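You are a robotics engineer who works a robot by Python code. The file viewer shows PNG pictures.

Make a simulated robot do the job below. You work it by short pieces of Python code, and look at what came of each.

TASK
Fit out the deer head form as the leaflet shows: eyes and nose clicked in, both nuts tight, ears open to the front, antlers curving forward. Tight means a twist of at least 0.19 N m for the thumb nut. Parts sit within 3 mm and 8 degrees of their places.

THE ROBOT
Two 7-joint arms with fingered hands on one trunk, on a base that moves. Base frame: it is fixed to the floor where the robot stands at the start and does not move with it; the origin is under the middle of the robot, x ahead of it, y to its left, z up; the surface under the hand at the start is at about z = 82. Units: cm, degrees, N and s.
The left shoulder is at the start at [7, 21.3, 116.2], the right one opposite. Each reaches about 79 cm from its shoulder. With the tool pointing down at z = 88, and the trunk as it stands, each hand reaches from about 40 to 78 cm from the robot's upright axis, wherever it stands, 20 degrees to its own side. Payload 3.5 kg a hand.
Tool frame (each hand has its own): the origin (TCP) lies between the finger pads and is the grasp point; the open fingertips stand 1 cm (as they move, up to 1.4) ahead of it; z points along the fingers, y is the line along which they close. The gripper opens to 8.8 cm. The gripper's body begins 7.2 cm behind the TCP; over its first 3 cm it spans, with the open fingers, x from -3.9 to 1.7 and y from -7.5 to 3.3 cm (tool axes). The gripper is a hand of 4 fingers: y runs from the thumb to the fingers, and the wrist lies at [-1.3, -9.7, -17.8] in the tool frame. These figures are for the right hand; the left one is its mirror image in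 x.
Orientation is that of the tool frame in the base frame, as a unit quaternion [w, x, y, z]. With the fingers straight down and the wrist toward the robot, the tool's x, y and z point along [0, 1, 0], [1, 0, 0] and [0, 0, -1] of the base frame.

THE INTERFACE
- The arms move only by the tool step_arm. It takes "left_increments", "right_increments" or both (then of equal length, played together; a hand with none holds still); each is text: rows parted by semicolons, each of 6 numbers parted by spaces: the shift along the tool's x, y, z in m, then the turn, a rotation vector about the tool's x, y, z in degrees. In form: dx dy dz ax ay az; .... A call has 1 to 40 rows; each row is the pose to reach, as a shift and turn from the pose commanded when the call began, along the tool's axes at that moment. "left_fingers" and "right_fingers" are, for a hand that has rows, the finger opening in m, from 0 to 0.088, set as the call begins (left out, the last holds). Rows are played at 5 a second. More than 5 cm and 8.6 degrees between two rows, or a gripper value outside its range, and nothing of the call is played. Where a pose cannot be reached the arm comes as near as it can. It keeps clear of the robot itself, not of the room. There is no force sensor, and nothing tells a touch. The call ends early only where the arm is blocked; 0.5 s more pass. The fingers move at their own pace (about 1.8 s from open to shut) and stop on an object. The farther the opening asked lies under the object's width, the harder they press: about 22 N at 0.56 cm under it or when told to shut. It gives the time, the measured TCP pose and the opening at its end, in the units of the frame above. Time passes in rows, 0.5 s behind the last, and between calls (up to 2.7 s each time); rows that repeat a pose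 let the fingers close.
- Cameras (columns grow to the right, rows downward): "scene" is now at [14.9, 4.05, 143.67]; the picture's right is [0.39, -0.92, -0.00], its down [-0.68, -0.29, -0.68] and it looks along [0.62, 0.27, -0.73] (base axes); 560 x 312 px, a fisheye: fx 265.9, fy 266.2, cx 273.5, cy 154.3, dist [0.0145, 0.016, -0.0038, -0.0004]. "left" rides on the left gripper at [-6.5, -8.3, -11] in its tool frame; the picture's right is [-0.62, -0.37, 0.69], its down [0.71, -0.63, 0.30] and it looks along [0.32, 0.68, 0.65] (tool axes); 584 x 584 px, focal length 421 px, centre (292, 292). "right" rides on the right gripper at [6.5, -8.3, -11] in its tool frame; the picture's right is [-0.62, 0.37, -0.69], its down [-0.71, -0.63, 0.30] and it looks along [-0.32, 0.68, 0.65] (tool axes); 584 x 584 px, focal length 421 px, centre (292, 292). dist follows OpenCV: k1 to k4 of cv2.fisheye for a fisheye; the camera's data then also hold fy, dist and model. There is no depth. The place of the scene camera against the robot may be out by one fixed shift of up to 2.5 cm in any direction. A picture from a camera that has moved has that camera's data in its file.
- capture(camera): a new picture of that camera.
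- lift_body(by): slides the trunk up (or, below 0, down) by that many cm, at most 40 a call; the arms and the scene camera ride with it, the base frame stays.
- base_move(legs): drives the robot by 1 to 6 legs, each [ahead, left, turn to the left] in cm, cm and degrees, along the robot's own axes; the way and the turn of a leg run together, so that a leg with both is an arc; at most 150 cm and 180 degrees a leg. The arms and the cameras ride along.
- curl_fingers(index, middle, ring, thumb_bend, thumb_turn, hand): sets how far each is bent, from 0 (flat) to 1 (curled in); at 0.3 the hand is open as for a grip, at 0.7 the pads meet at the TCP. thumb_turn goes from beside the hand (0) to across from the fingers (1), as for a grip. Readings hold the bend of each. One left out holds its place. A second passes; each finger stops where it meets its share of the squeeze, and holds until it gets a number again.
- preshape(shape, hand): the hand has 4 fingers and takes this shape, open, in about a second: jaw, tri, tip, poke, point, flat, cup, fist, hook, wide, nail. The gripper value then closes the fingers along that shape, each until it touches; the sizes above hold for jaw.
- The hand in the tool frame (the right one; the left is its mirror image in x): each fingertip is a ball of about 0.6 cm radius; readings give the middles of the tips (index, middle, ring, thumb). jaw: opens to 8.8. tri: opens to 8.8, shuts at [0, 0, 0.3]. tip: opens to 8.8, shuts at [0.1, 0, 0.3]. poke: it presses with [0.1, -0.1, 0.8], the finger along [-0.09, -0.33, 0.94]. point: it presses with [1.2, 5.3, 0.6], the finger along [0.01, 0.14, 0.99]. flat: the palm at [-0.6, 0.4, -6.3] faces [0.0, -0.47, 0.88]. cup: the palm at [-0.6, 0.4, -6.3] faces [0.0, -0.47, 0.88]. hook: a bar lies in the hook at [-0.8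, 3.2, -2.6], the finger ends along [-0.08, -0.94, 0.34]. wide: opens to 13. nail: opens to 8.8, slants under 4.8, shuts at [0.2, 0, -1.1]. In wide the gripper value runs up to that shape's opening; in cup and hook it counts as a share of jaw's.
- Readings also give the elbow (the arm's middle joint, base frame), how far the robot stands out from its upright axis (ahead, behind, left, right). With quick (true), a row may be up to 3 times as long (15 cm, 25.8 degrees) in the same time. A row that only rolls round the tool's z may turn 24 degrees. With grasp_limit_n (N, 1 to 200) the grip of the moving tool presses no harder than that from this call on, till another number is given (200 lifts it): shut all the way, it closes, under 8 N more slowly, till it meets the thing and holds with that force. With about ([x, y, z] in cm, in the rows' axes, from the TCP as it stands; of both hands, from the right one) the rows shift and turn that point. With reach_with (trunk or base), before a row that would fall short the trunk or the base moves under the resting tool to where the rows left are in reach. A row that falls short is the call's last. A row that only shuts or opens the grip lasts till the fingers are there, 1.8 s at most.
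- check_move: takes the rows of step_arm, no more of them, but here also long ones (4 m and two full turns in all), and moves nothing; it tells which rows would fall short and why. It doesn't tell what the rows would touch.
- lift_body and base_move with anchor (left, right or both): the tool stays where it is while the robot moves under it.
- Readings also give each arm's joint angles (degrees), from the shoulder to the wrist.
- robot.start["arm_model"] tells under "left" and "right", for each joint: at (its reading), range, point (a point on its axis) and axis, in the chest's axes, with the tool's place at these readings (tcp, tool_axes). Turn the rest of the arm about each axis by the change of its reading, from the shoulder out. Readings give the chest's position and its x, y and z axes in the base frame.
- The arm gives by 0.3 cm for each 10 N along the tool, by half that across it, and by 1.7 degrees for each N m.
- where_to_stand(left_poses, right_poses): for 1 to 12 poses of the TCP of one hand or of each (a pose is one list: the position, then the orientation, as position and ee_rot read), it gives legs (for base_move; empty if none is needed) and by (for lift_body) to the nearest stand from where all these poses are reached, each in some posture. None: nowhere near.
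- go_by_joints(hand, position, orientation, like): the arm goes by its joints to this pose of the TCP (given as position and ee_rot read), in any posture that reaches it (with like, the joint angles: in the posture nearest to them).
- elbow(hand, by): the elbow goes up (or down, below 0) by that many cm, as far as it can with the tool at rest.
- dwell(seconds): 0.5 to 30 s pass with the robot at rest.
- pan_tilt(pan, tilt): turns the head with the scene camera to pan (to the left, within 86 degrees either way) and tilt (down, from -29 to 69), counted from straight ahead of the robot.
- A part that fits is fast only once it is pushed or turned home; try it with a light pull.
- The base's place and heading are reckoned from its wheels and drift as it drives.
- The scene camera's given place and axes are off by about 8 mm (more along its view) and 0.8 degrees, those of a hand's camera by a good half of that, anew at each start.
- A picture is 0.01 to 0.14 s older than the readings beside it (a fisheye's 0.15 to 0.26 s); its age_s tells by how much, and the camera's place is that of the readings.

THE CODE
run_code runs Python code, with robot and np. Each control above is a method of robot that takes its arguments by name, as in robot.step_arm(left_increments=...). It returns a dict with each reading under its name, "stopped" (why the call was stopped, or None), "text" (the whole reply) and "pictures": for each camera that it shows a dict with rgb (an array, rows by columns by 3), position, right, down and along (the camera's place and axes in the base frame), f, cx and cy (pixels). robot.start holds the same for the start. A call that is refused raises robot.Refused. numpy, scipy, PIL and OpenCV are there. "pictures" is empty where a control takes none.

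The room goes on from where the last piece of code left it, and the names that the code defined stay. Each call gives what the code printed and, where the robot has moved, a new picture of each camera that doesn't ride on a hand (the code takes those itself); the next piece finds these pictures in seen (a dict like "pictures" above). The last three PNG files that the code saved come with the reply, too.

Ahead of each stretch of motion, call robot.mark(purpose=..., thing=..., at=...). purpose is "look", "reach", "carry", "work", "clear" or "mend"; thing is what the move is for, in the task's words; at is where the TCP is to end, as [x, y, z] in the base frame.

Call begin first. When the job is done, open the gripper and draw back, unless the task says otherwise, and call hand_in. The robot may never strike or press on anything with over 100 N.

Request:
begin()

```text
The code runs in /workdir/runs/start0.
time: 0.0
left_position: [35.49, 39.91, 120.08]
left_ee_rot: [0.0, 0.707, 0.707, -0.001]
left_opening: 8.74
left_shape: jaw
left_bend: [0.3, 0.3, 0.3, 0.3, 0.97]
left_fingertips: [[-0.46, 4.91, 0.17], [0.79, 5.02, 0.28], [2.34, 4.97, 0.04], [-0.04, -4.99, 0.09]]
left_joint angles: [168.2, -10.3, -74.2, 115.6, -64.5, -32.9, -17.1]
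left_elbow: [13.74, 18.7, 144.88]
right_position: [59.94, -34.68, 120.73]
right_ee_rot: [-0.001, 0.707, 0.707, -0.001]
right_opening: 8.78
right_shape: jaw
right_bend: [0.3, 0.3, 0.3, 0.3, 0.97]
right_fingertips: [[0.51, 4.91, 0.22], [-0.92, 5.04, 0.27], [-2.29, 5.07, 0.02], [-0.07, -4.99, 0.09]]
right_joint angles: [155.1, 12.7, -13.5, 73.4, -8.4, -43.8, -11.6]
right_elbow: [21.76, -28.3, 141.12]
trunk travel left (down, up): [-72.5, 11.5]
robot x, y, heading: [-0.23, 0.22, -0.1]
stands out: [66.4, 26.5, 45.7, 40.3]
chest position: [0.28, -0.08, 116.2]
chest axes: [[1.0, 0.0, -0.0024], [0.0, 1.0, 0.0001], [0.0024, -0.0001, 1.0]]
head pan, tilt: [23.1, 47.1]
at 0 s; pictures: scene
```

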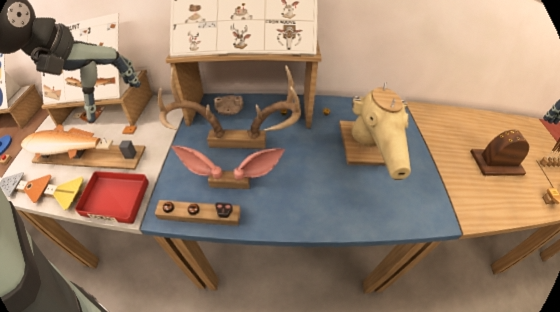

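```python
from PIL import Image
import json
print(robot.start.keys())
for k,v in robot.start.items():
    if k not in('pictures',): print(k, v)
def save(p,name,scale=1,crop=None):
    im=Image.fromarray(np.asarray(p['rgb']).astype('uint8'))
    if crop: im=im.crop(crop)
    if scale!=1: im=im.resize((int(im.width*scale),int(im.height*scale)),Image.LANCZOS)
    im.save(name)
P={}
for c in ['scene','left','right']:
    r=robot.capture(camera=c)
    p=r['pictures'][c]; P[c]=p
    print(c,{k:v for k,v in p.items() if k!='rgb'})
save(P['scene'],'scene.png',3)
save(P['left'],'left.png',1.5)
save(P['right'],'right.png',1.5)
```

```text
dict_keys(['stopped', 'text', 'time', 'left_position', 'left_ee_rot', 'left_opening', 'left_shape', 'left_bend', 'left_fingertips', 'left_joint angles', 'left_elbow', 'right_position', 'right_ee_rot', 'right_opening', 'right_shape', 'right_bend', 'right_fingertips', 'right_joint angles', 'right_elbow', 'trunk travel left (down, up)', 'robot x, y, heading', 'stands out', 'chest position', 'chest axes', 'head pan, tilt', 'pictures', 'arm_model'])
stopped None
text time: 0.0
left_position: [35.49, 39.91, 120.08]
left_ee_rot: [0.0, 0.707, 0.707, -0.001]
left_opening: 8.74
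left_shape: jaw
left_bend: [0.3, 0.3, 0.3, 0.3, 0.97]
left_fingertips: [[-0.46, 4.91, 0.17], [0.79, 5.02, 0.28], [2.34, 4.97, 0.04], [-0.04, -4.99, 0.09]]
left_joint angles: [168.2, -10.3, -74.2, 115.6, -64.5, -32.9, -17.1]
left_elbow: [13.74, 18.7, 144.88]
right_position: [59.94, -34.68, 120.73]
right_ee_rot: [-0.001, 0.707, 0.707, -0.001]
right_opening: 8.78
right_shape: jaw
right_bend: [0.3, 0.3, 0.3, 0.3, 0.97]
right_fingertips: [[0.51, 4.91, 0.22], [-0.92, 5.04, 0.27], [-2.29, 5.07, 0.02], [-0.07, -4.99, 0.09]]
right_joint angles: [155.1, 12.7, -13.5, 73.4, -8.4, -43.8, -11.6]
right_elbow: [21.76, -28.3, 141.12]
trunk travel left (down, up): [-72.5, 11.5]
robot x, y, heading: [-0.23, 0.22, -0.1]
stands out: [66.4, 26.5, 45.7, 40.3]
chest position: [0.28, -0.08, 116.2]
chest axes: [[1.0, 0.0, -0.0024], [0.0, 1.0, 0.0001], [0.0024, -0.0001, 1.0]]
head pan, tilt: [23.1, 47.1]
time 0.0
left_position [35.49, 39.91, 120.08]
left_ee_rot [0.0, 0.707, 0.707, -0.001]
left_opening 8.74
left_shape jaw
left_bend [0.3, 0.3, 0.3, 0.3, 0.97]
left_fingertips [[-0.46, 4.91, 0.17], [0.79, 5.02, 0.28], [2.34, 4.97, 0.04], [-0.04, -4.99, 0.09]]
left_joint angles [168.2, -10.3, -74.2, 115.6, -64.5, -32.9, -17.1]
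left_elbow [13.74, 18.7, 144.88]
right_position [59.94, -34.68, 120.73]
right_ee_rot [-0.001, 0.707, 0.707, -0.001]
right_opening 8.78
right_shape jaw
right_bend [0.3, 0.3, 0.3, 0.3, 0.97]
right_fingertips [[0.51, 4.91, 0.22], [-0.92, 5.04, 0.27], [-2.29, 5.07, 0.02], [-0.07, -4.99, 0.09]]
right_joint angles [155.1, 12.7, -13.5, 73.4, -8.4, -43.8, -11.6]
right_elbow [21.76, -28.3, 141.12]
trunk travel left (down, up) [-72.5, 11.5]
robot x, y, heading [-0.23, 0.22, -0.1]
stands out [66.4, 26.5, 45.7, 40.3]
chest position [0.28, -0.08, 116.2]
chest axes [[1.0, 0.0, -0.0024], [0.0, 1.0, 0.0001], [0.0024, -0.0001, 1.0]]
head pan, tilt [23.1, 47.1]
arm_model {'left': {'at': [168.17, -10.34, -74.22, 115.58, -64.49, -32.93, -17.1], 'range': [[-66.0, 170.0], [-23.0, 147.0], [-147.0, 147.0], [2.0, 144.0], [-84.0, 84.0], [-115.0, 115.0], [-172.0, 172.0]], 'point': [[6.72, 14.55, 0.03], [6.72, 21.3, 0.03], [8.48, 19.71, 8.56], [13.47, 18.74, 28.79], [18.48, 40.1, 24.5], [25.15, 41.25, 21.94], [28.47, 41.25, 17.57]], 'axis': [[0.0, -1.0, 0.0001], [-0.9792, 0.0, 0.2027], [-0.1994, 0.1795, -0.9633], [-0.9324, 0.2676, 0.2428], [0.3099, 0.2468, 0.9182], [0.2339, -0.9558, 0.178], [-0.6049, 0.0002, 0.7963]], 'slides': [False, False, False, False, False, False, False], 'tcp': [34.9, 39.99, 4.2], 'tool_axes': [[0.0002, 1.0, -0.0001], [1.0, -0.0002, 0.0039], [0.0039, -0.0001, -1.0]]}, 'right': {'at': [155.13, 12.65, -13.46, 73.37, -8.39, -43.81, -11.57], 'range': [[-66.0, 170.0], [-23.0, 147.0], [-147.0, 147.0], [2.0, 144.0], [-84.0, 84.0], [-115.0, 115.0], [-172.0, 172.0]], 'point': [[6.72, -14.53, 0.03], [6.72, -21.28, 0.03], [10.33, -23.21, 7.88], [21.25, -28.39, 24.88], [42.56, -35.02, 23.71], [49.62, -36.03, 22.52], [52.95, -36.03, 18.14]], 'axis': [[0.0, -1.0, 0.0001], [0.9083, 0.0, -0.4183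], [0.4081, -0.2189, 0.8863], [0.3006, 0.9489, 0.0959], [-0.1443, 0.1447, -0.9789], [-0.1598, -0.9797, -0.1213], [0.6048, -0.0001, -0.7963]], 'slides': [False, False, False, False, False, False, False], 'tcp': [59.38, -34.77, 4.77], 'tool_axes': [[0.0, 1.0, -0.0001], [1.0, 0.0, 0.0038], [0.0038, -0.0001, -1.0]]}}
scene {'position': array([ 14.9 ,   4.05, 143.67]), 'right': array([ 0.3917, -0.9201, -0.0011]), 'down': array([-0.6754, -0.2867, -0.6795]), 'along': array([ 0.6249,  0.2669, -0.7337]), 'f': 265.9, 'cx': 273.5, 'cy': 154.3, 'fy': 266.2, 'dist': array([ 0.0145,  0.016 , -0.0038, -0.0004]), 'model': 'fisheye', 'age_s': 0.206}
left {'position': array([ 27.33,  33.49, 131.16]), 'right': array([-0.369 , -0.621 , -0.6915]), 'down': array([-0.6319,  0.7132, -0.3033]), 'along': array([ 0.6816,  0.3251, -0.6556]), 'f': 421.3, 'cx': 292.0, 'cy': 292.0, 'age_s': 0.047}
right {'position': array([ 51.59, -28.36, 131.59]), 'right': array([ 0.3693, -0.6192,  0.693 ]), 'down': array([-0.6291, -0.7155, -0.304 ]), 'along': array([ 0.684 , -0.3237, -0.6537]), 'f': 421.3, 'cx': 292.0, 'cy': 292.0, 'age_s': 0.032}
at 0 s; pictures: scene.png, left.png, right.png
```

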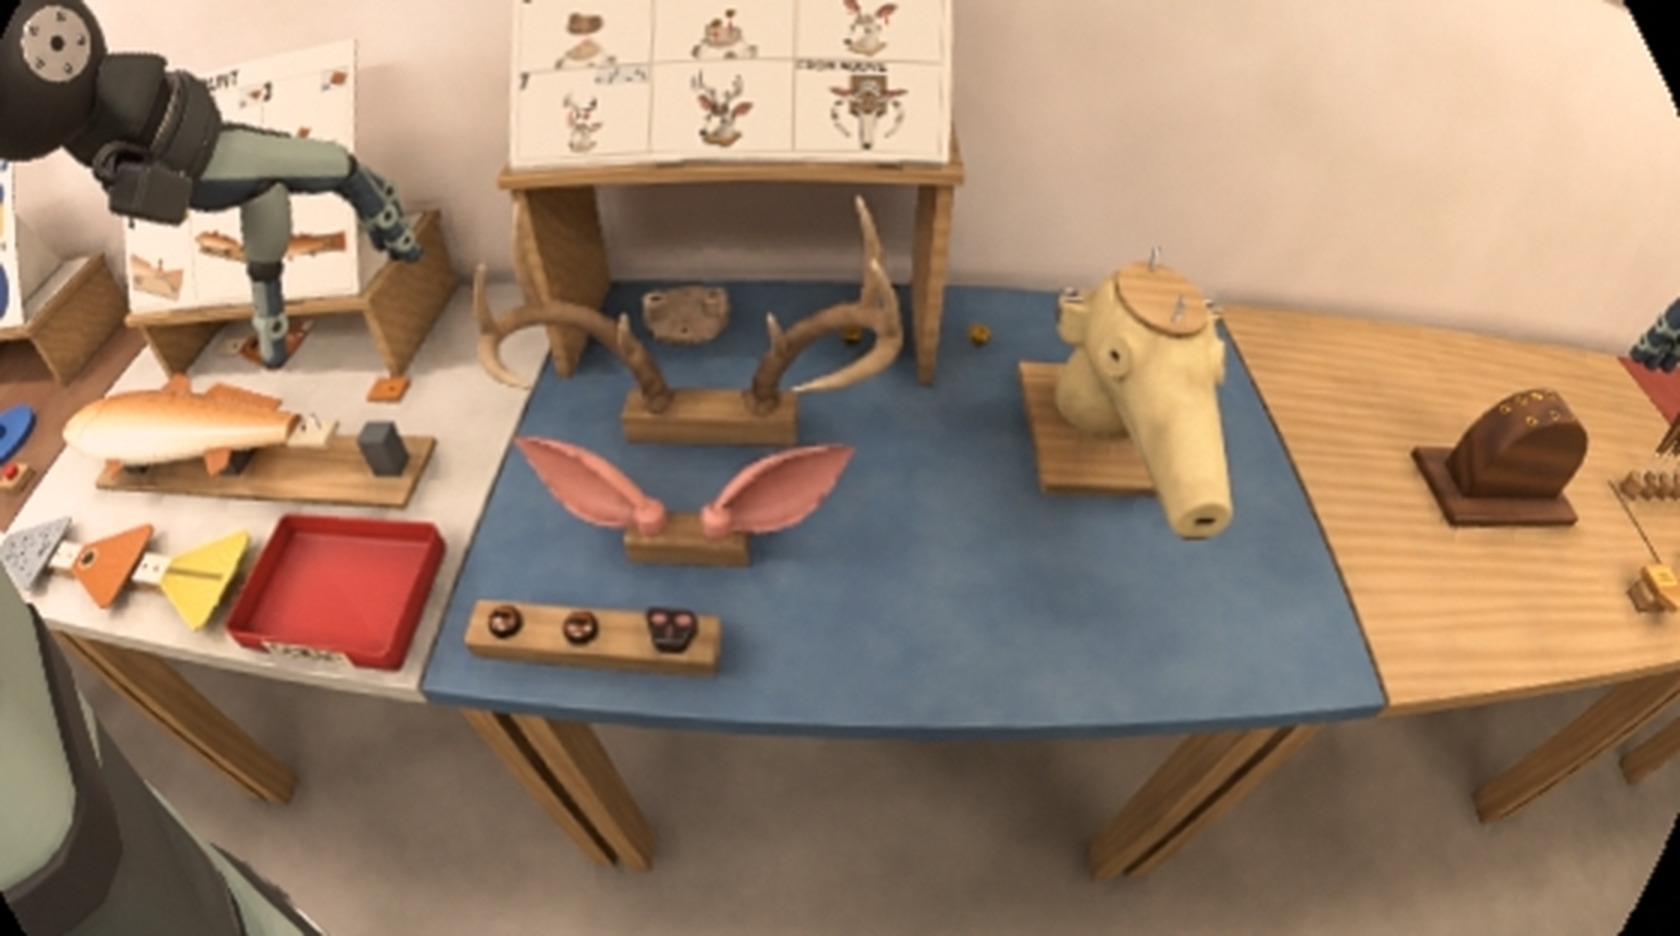

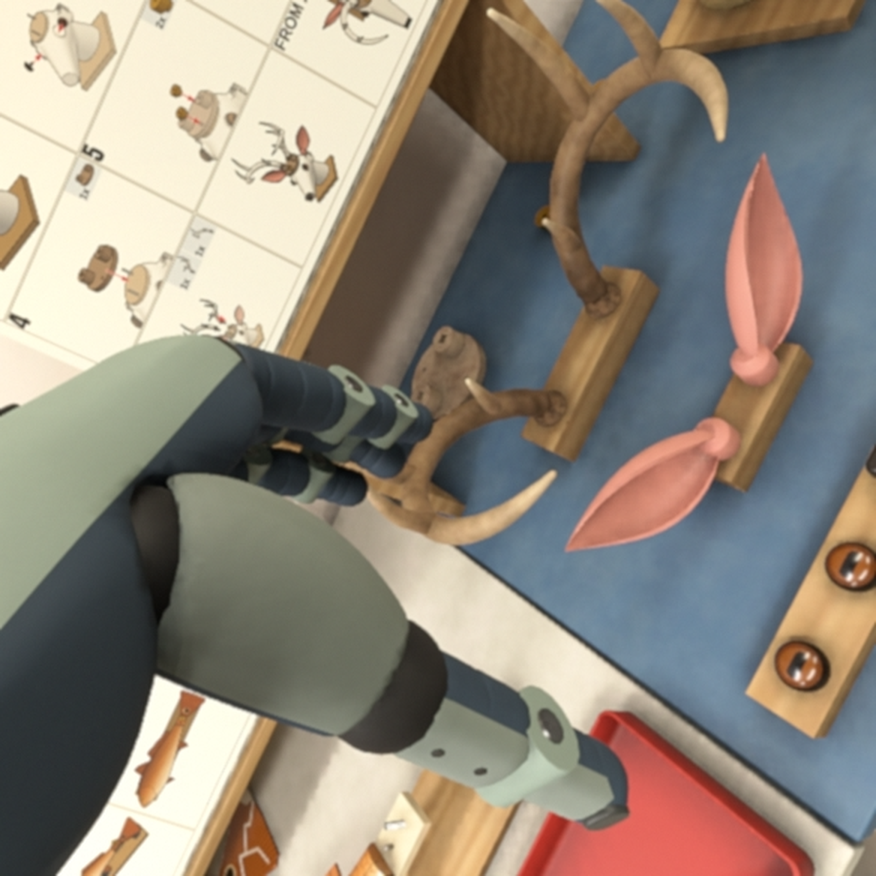

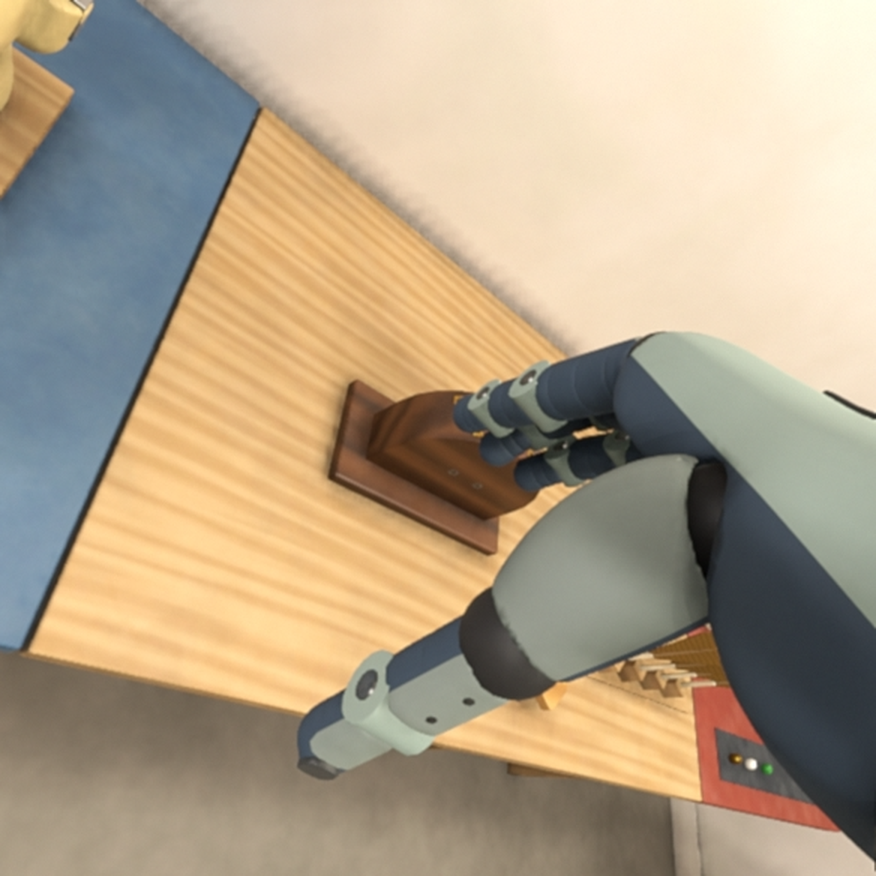

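```python
robot.mark(purpose="look",thing="leaflet",at=[35.49,39.91,120.08])
r=robot.pan_tilt(pan=28,tilt=22)
p=r['pictures']['scene'] if r['pictures'] else robot.capture(camera='scene')['pictures']['scene']
P['s1']=p
print({k:v for k,v in p.items() if k!='rgb'})
save(p,'scene.png',3)
save(p,'crop.png',7,(170,20,380,200))
im=Image.fromarray(P['left']['rgb']).crop((0,0,330,300)).resize((1320,1200),Image.LANCZOS).rotate(-62,expand=True,resample=Image.BICUBIC)
im.save('leftcrop.png')
```

```text
{'position': array([ 16.46,   5.88, 148.77]), 'right': array([ 0.4692, -0.8831, -0.0013]), 'down': array([-0.3334, -0.1758, -0.9263]), 'along': array([ 0.8178,  0.435 , -0.3769]), 'f': 265.9, 'cx': 273.5, 'cy': 154.3, 'fy': 266.2, 'dist': array([ 0.0145,  0.016 , -0.0038, -0.0004]), 'model': 'fisheye', 'age_s': 0.225}
at 1 s; pictures: scene, scene.png, crop.png, leftcrop.png
```

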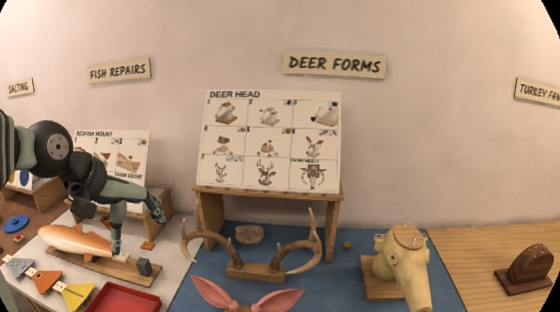

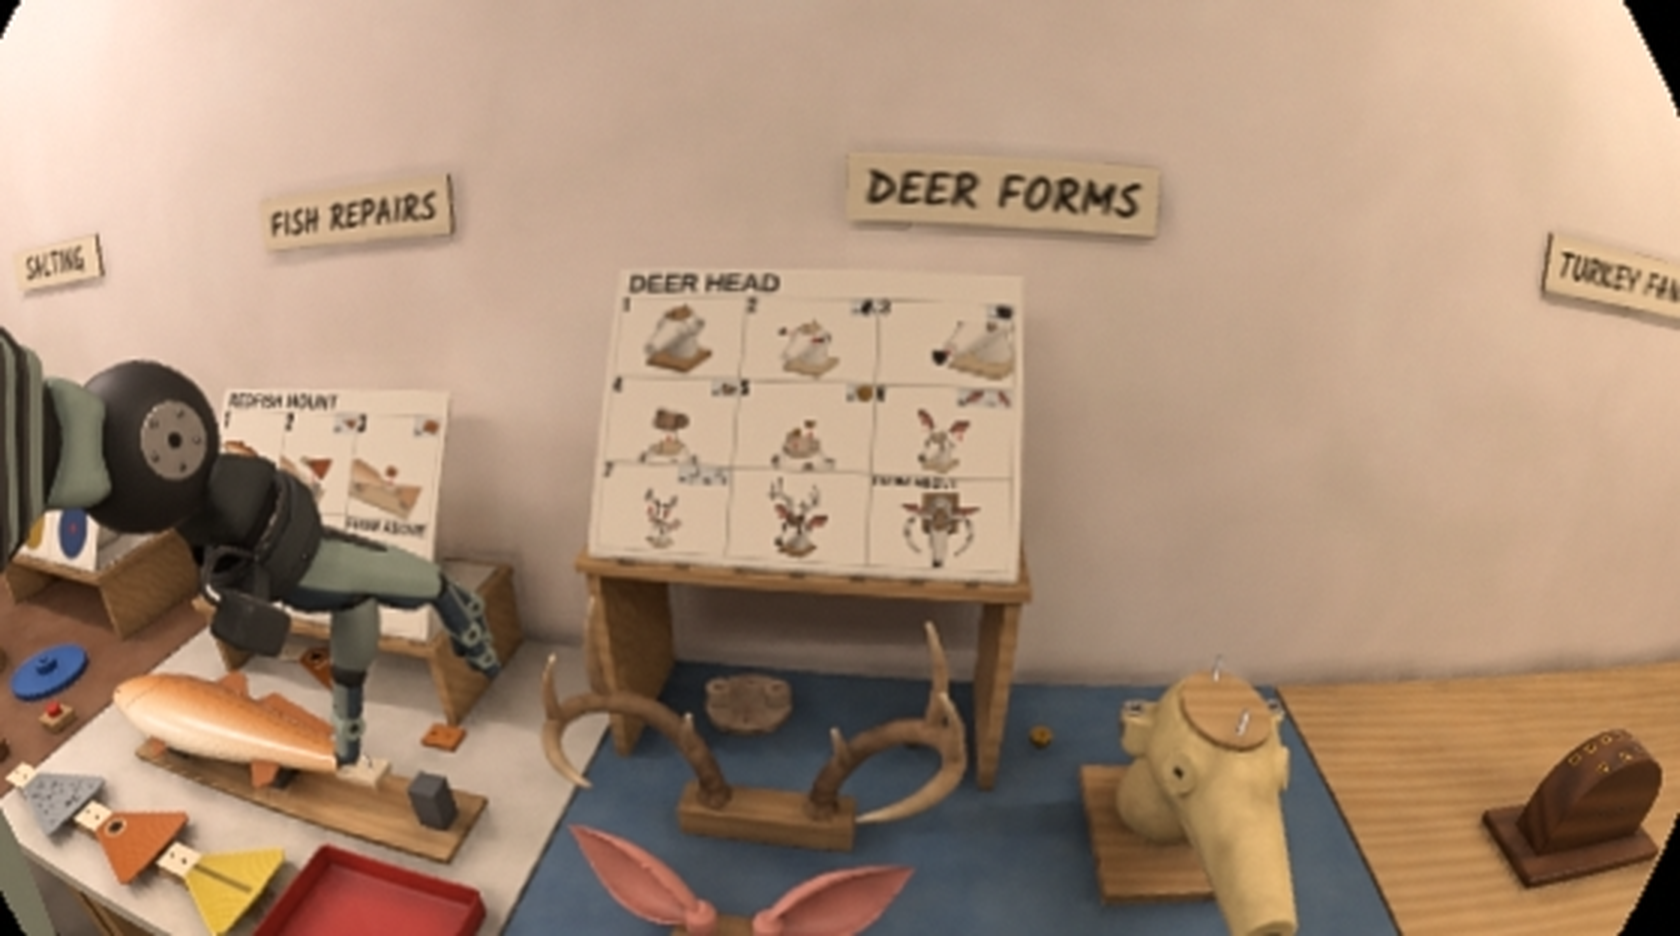

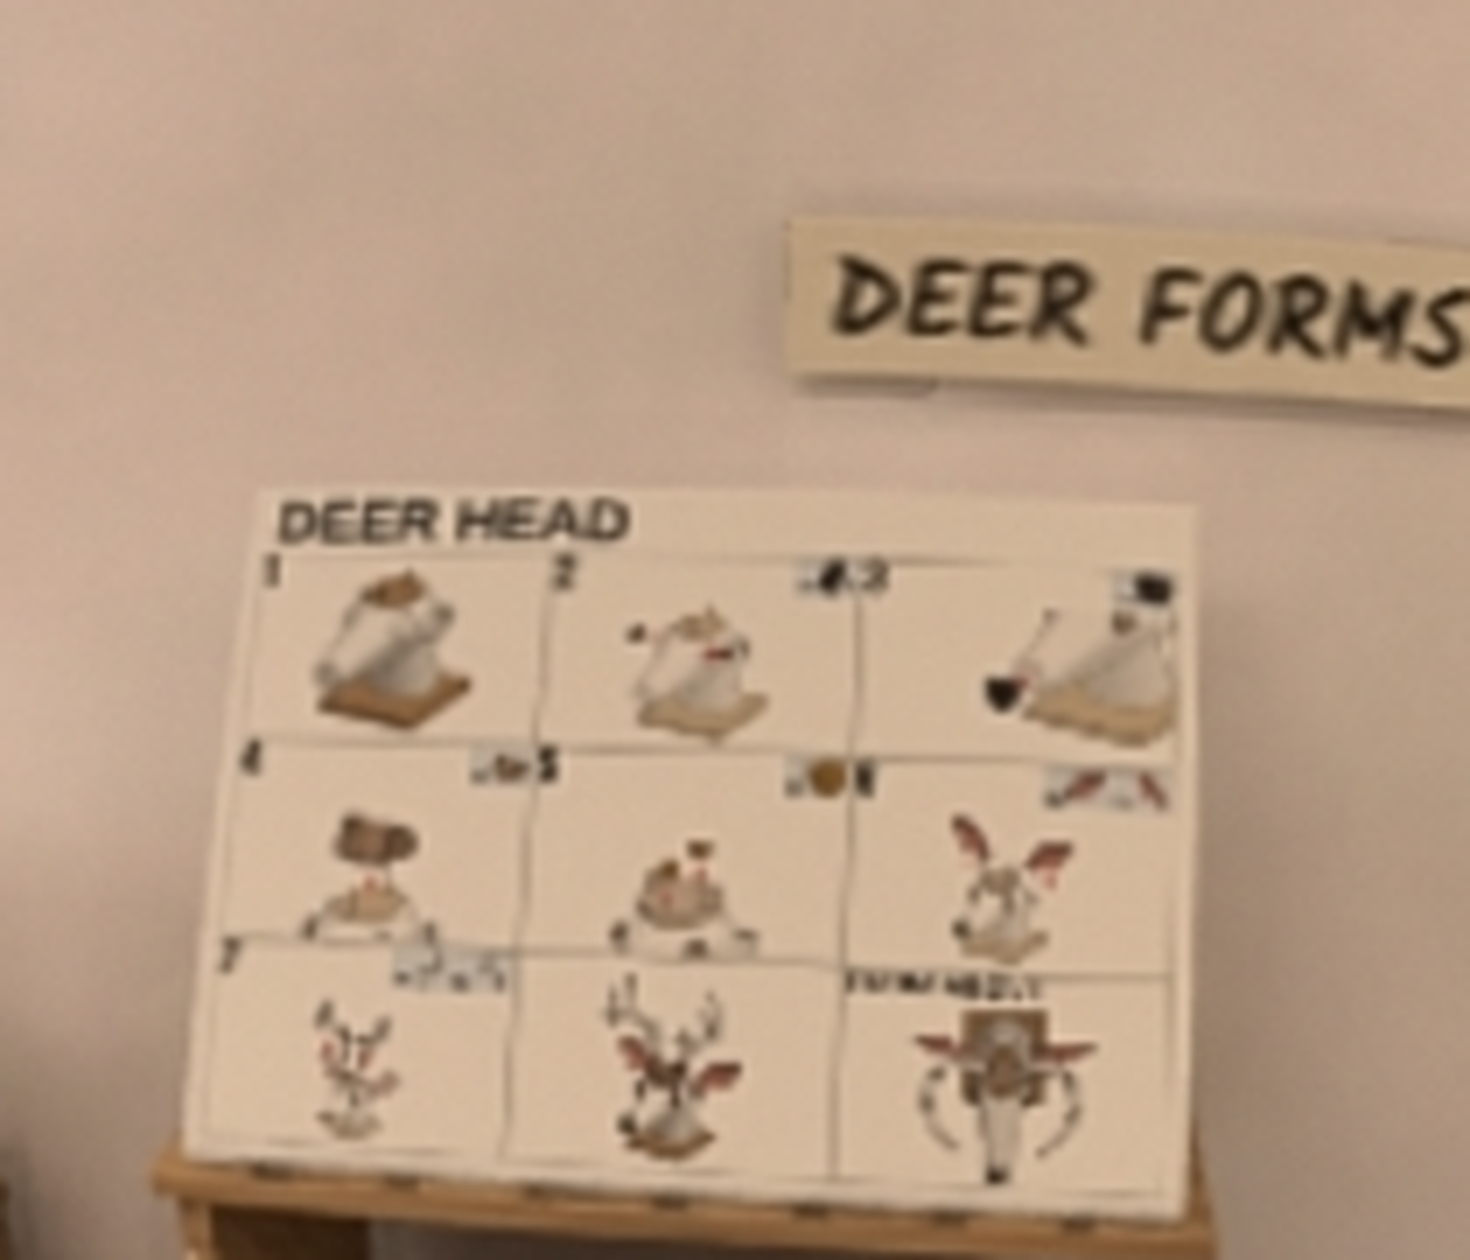

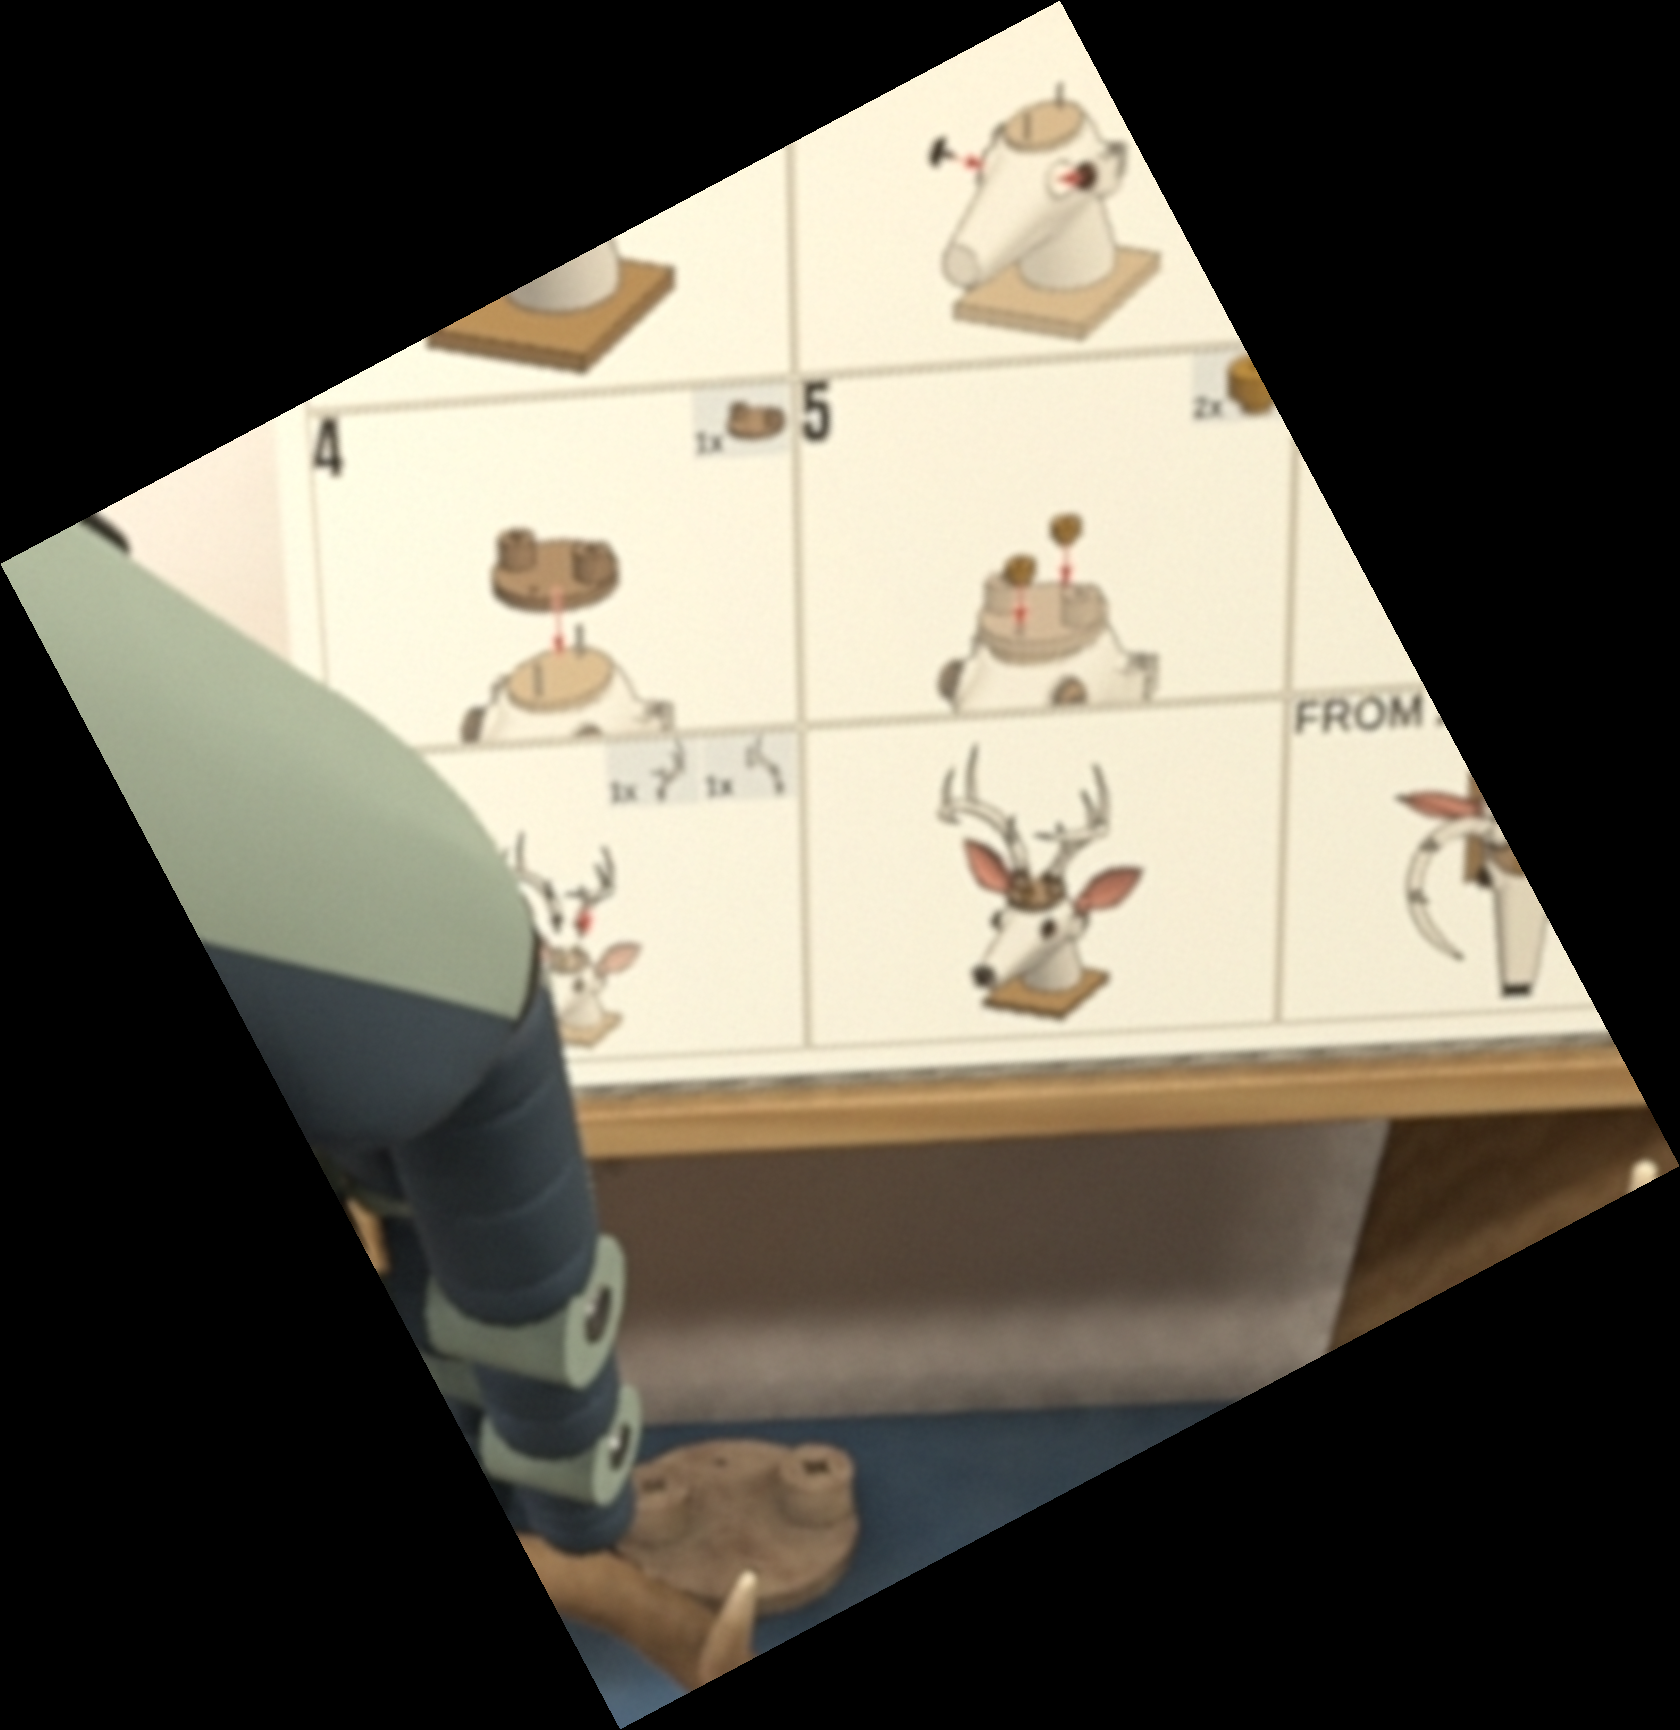

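```python
import cv2
from scipy.spatial.transform import Rotation as Rot
from PIL import ImageDraw
np.set_printoptions(precision=2,suppress=True,linewidth=150)
def camR(p): return np.array([p['right'],p['down'],p['along']],float).T
def ray(p,u,v):
    if p.get('model')=='fisheye':
        x=(u-p['cx'])/p['f']; y=(v-p['cy'])/p['fy']; td=np.hypot(x,y); th=td; k=p['dist']
        for _ in range(20): th=td/(1+k[0]*th**2+k[1]*th**4+k[2]*th**6+k[3]*th**8)
        s=np.sin(th)/max(td,1e-9); d=np.array([x*s,y*s,np.cos(th)])
    else:
        d=np.array([(u-p['cx'])/p['f'],(v-p['cy'])/p['f'],1.]); d/=np.linalg.norm(d)
    d=camR(p)@d
    return np.array(p['position'],float),d/np.linalg.norm(d)
def proj(p,X):
    X=np.atleast_2d(np.array(X,float)); c=(X-p['position'])@camR(p)
    if p.get('model')=='fisheye':
        r=np.hypot(c[:,0],c[:,1]); th=np.arctan2(r,c[:,2]); k=p['dist']
        td=th*(1+k[0]*th**2+k[1]*th**4+k[2]*th**6+k[3]*th**8)
        uv=np.c_[p['cx']+p['f']*td*c[:,0]/np.maximum(r,1e-9),p['cy']+p['fy']*td*c[:,1]/np.maximum(r,1e-9)]
    else: uv=np.c_[p['cx']+p['f']*c[:,0]/c[:,2],p['cy']+p['f']*c[:,1]/c[:,2]]
    return uv if len(uv)>1 else uv[0]
def onz(p,u,v,z):
    o,d=ray(p,u,v); return o+d*(z-o[2])/d[2]
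def tri(obs):
    A=np.zeros((3,3));b=np.zeros(3);rs=[]
    for p,u,v in obs:
        o,d=ray(p,u,v);M=np.eye(3)-np.outer(d,d);A+=M;b+=M@o;rs.append((o,M))
    X=np.linalg.solve(A,b)
    return X,np.array([np.linalg.norm(M@(X-o)) for o,M in rs])
def zoom(p,name,box,scale,grid=10,pts=None,gamma=None):
    x0,y0,x1,y1=[int(b) for b in box]
    a=np.asarray(p['rgb']).astype('uint8')
    if gamma: a=(255*(a/255.)**gamma).astype('uint8')
    im=Image.fromarray(a).crop((x0,y0,x1,y1)).resize((int((x1-x0)*scale),int((y1-y0)*scale)),Image.BICUBIC)
    d=ImageDraw.Draw(im)
    if grid:
        for x in range((x0//grid+1)*grid,x1,grid):
            X=(x-x0+.5)*scale; d.line([(X,0),(X,8)],fill=(255,255,0)); d.text((X+2,8),str(x),fill=(0,255,255))
            for y in range((y0//grid+1)*grid,y1,grid):
                Y=(y-y0+.5)*scale; d.ellipse([X-1,Y-1,X+1,Y+1],fill=(0,255,0))
        for y in range((y0//grid+1)*grid,y1,grid):
            Y=(y-y0+.5)*scale; d.line([(0,Y),(8,Y)],fill=(255,255,0)); d.text((10,Y-5),str(y),fill=(0,255,255))
    if pts is not None:
        for u,v in np.atleast_2d(pts):
            X=(u-x0+.5)*scale;Y=(v-y0+.5)*scale
            d.line([(X-5,Y),(X+5,Y)],fill=(255,0,0));d.line([(X,Y-5),(X,Y+5)],fill=(255,0,0))
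    if name: im.save(name)
    return im
S0=P['scene'];S1=P['s1'];L0=P['left'];R0=P['right']
for n,(u,v) in dict(FL=(423/3,692/3),FR=(1388/3,703/3),BR=(1215/3,293/3),BL=(600/3,282/3),skull=(686/3,318/3),nut1=(851/3,338/3),nut2=(979/3,338/3)).items():
    print(n,onz(S0,u,v,82))
print('L FL',onz(L0,860/1.5,845/1.5,82))
print('R FR',onz(R0,24/1.5,651/1.5,82),'R BR',onz(R0,259/1.5,107/1.5,82))
print(tri([(S0,423/3,692/3),(L0,860/1.5,845/1.5)]))
print(tri([(S0,1388/3,703/3),(R0,24/1.5,651/1.5)]))
zoom(S0,'a.png',(325,70,435,190),10)
zoom(S0,'b.png',(145,55,340,235),7)
zoom(S1,'c.png',(345,205,455,312),10)
```

```text
FL [27.22 48.64 82.  ]
FR [ 59.77 -36.5   82.  ]
BR [121.81 -13.9   82.  ]
BL [87.18 68.61 82.  ]
skull [84.16 52.57 82.  ]
nut1 [88.37 31.28 82.  ]
nut2 [94.98 16.48 82.  ]
L FL [28.39 47.34 82.  ]
R FR [ 61.02 -34.88  82.  ] R BR [116.84 -12.1   82.  ]
(array([27.63, 47.23, 83.47]), array([0.78, 0.78]))
(array([ 60.23, -35.55,  82.38]), array([1.01, 1.01]))
at 1 s; pictures: a.png, b.png, c.png
```

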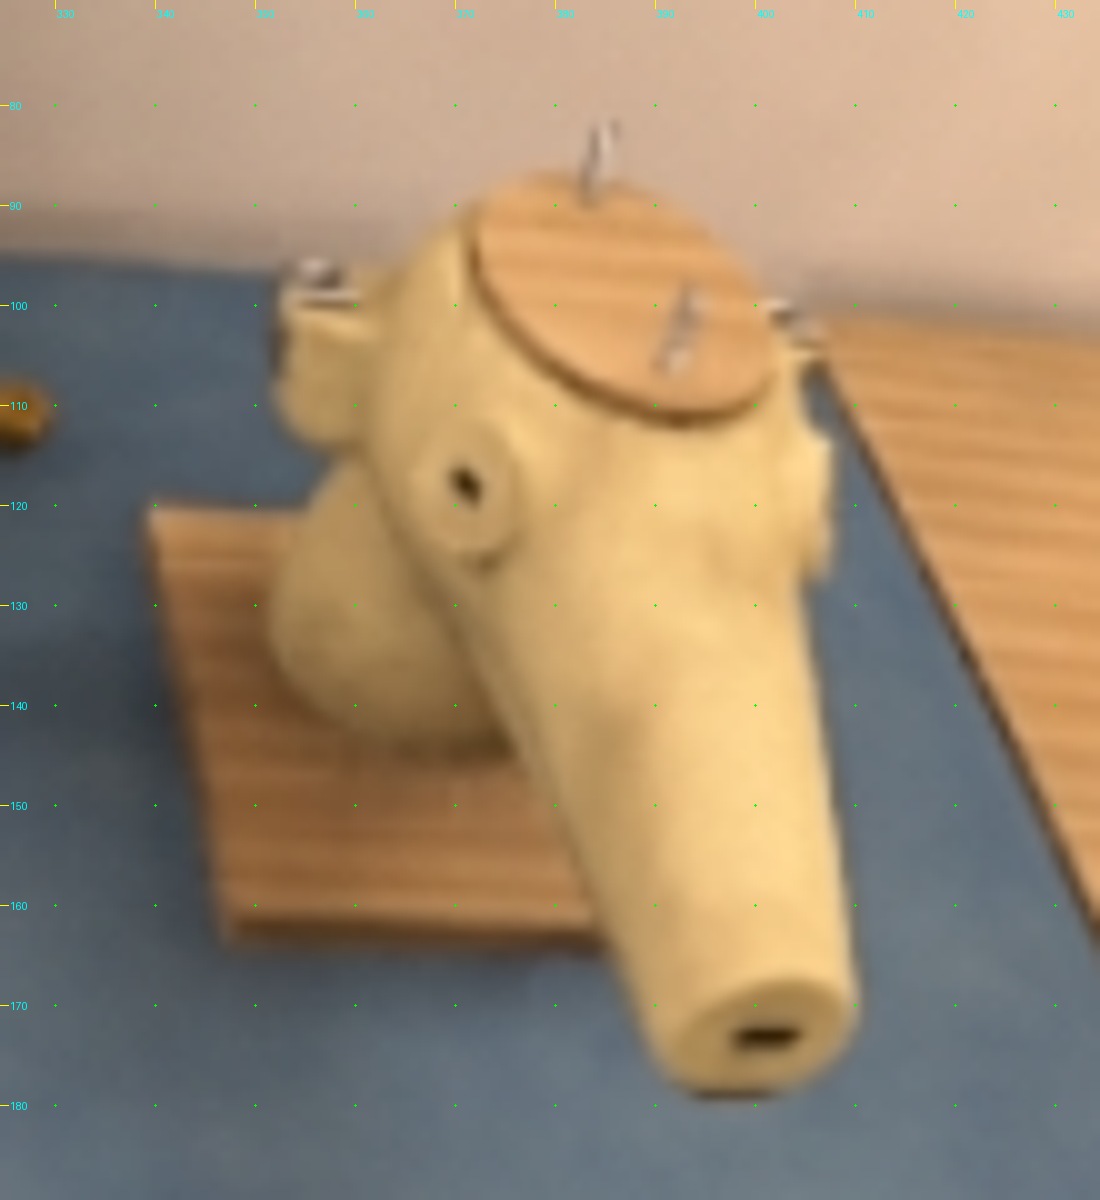

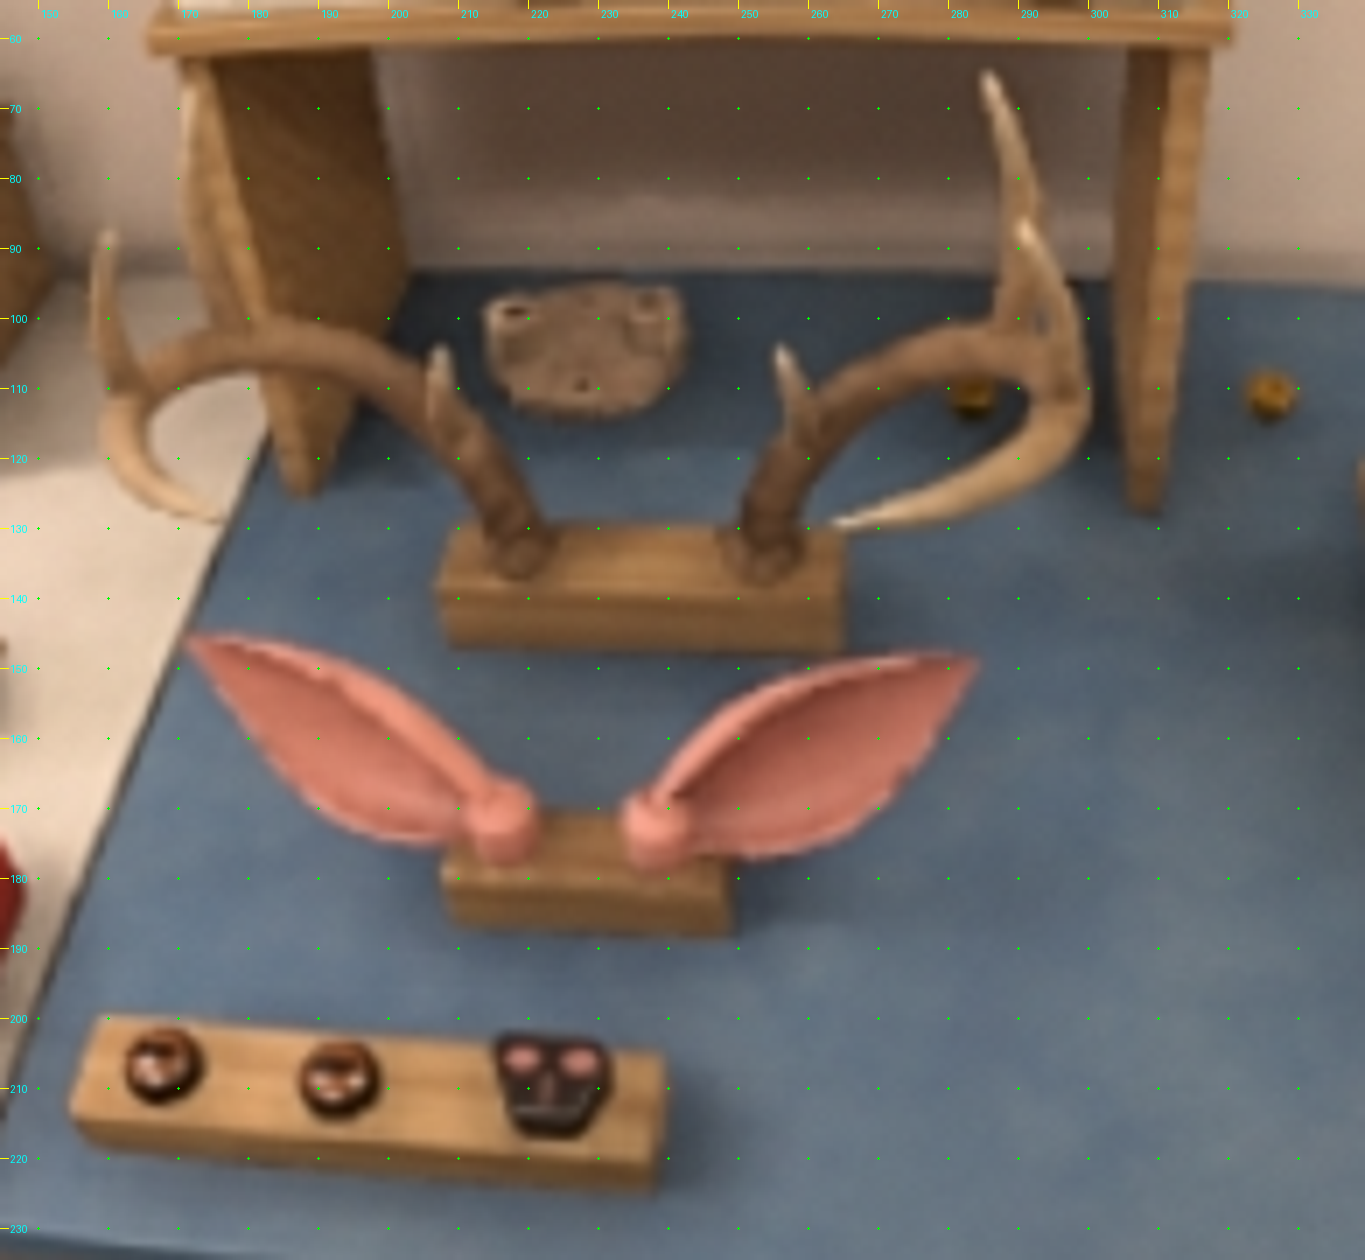

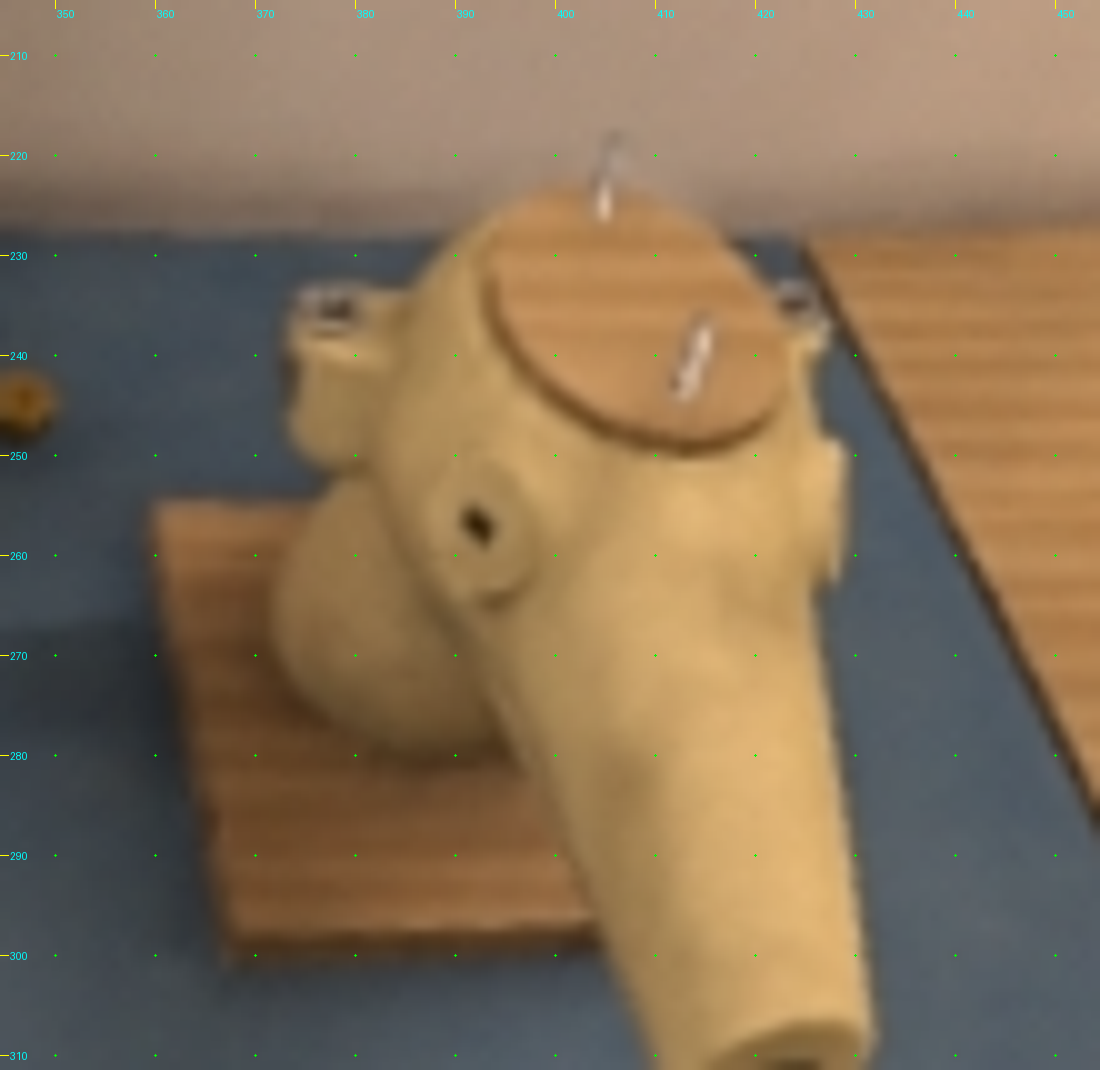

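```python
import time
TH=np.radians(21.5)
RT=np.array([[np.cos(TH),-np.sin(TH),0],[np.sin(TH),np.cos(TH),0],[0,0,1]])
def toT(X): return np.array(X)@RT
def frT(X): return np.array(X)@RT.T
for n,(u,v) in dict(FL=(423/3,692/3),FR=(1388/3,703/3),legL=(188,125),legR=(308,127),skull=(686/3,318/3),nut1=(283.5,112),nut2=(326,112),baseFL=(347.5,164.5),antblkL=(209,147),antblkR=(264,148),earblkL=(210,187),earblkR=(248,188),eyeblkL=(157,218),eyeblkR=(238,224.5)).items():
    print(n,toT(onz(S0,u,v,82)))
for n,(a,b) in dict(eyeS=((371,118),(392.3,257)),stud_f_top=((393.5,98.5),(415,236.5)),stud_f_bot=((391.3,106.5),(412.5,244)),stud_b_top=((385.3,82),(406,218)),stud_b_bot=((383.3,90),(404.7,226.5)),earS=((356.5,97.5),(377.8,235.5)),baseBL=((339.3,120.3),(359.8,255)),baseFL=((347,161.5),(366.8,298))).items():
    X,e=tri([(S0,*a),(S1,*b)]); print(n,toT(X),e)
zoom(L0,'a.png',(230,0,584,300),4,20)
zoom(L0,'b.png',(230,240,584,584),4,20)
```

```text
FL [43.15 35.28 82.  ]
FR [ 42.24 -55.86  82.  ]
legL [86.26 31.72 82.  ]
legR [ 85.86 -11.87  82.  ]
skull [97.57 18.07 82.  ]
nut1 [94.09 -3.23 82.  ]
nut2 [ 94.82 -19.4   82.  ]
baseFL [ 68.7  -23.32  82.  ]
antblkL [75.17 21.36 82.  ]
antblkR [75.13  3.08 82.  ]
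earblkL [59.06 17.98 82.  ]
earblkR [59.18  6.84 82.  ]
eyeblkL [47.58 31.53 82.  ]
eyeblkR [47.36  8.48 82.  ]
eyeS [ 60.91 -22.54 107.17] [0.02 0.02]
stud_f_top [ 62.07 -27.09 112.18] [0.06 0.06]
stud_f_bot [ 62.36 -27.34 109.72] [0.02 0.02]
stud_b_top [ 71.26 -28.26 110.82] [0.02 0.02]
stud_b_bot [ 68.94 -27.32 109.85] [0.06 0.06]
earS [ 68.95 -20.78 107.05] [0.01 0.01]
baseBL [ 76.78 -19.88  93.01] [0.02 0.02]
baseFL [ 61.03 -19.78  92.07] [0.04 0.04]
at 1 s; pictures: a.png, b.png
```

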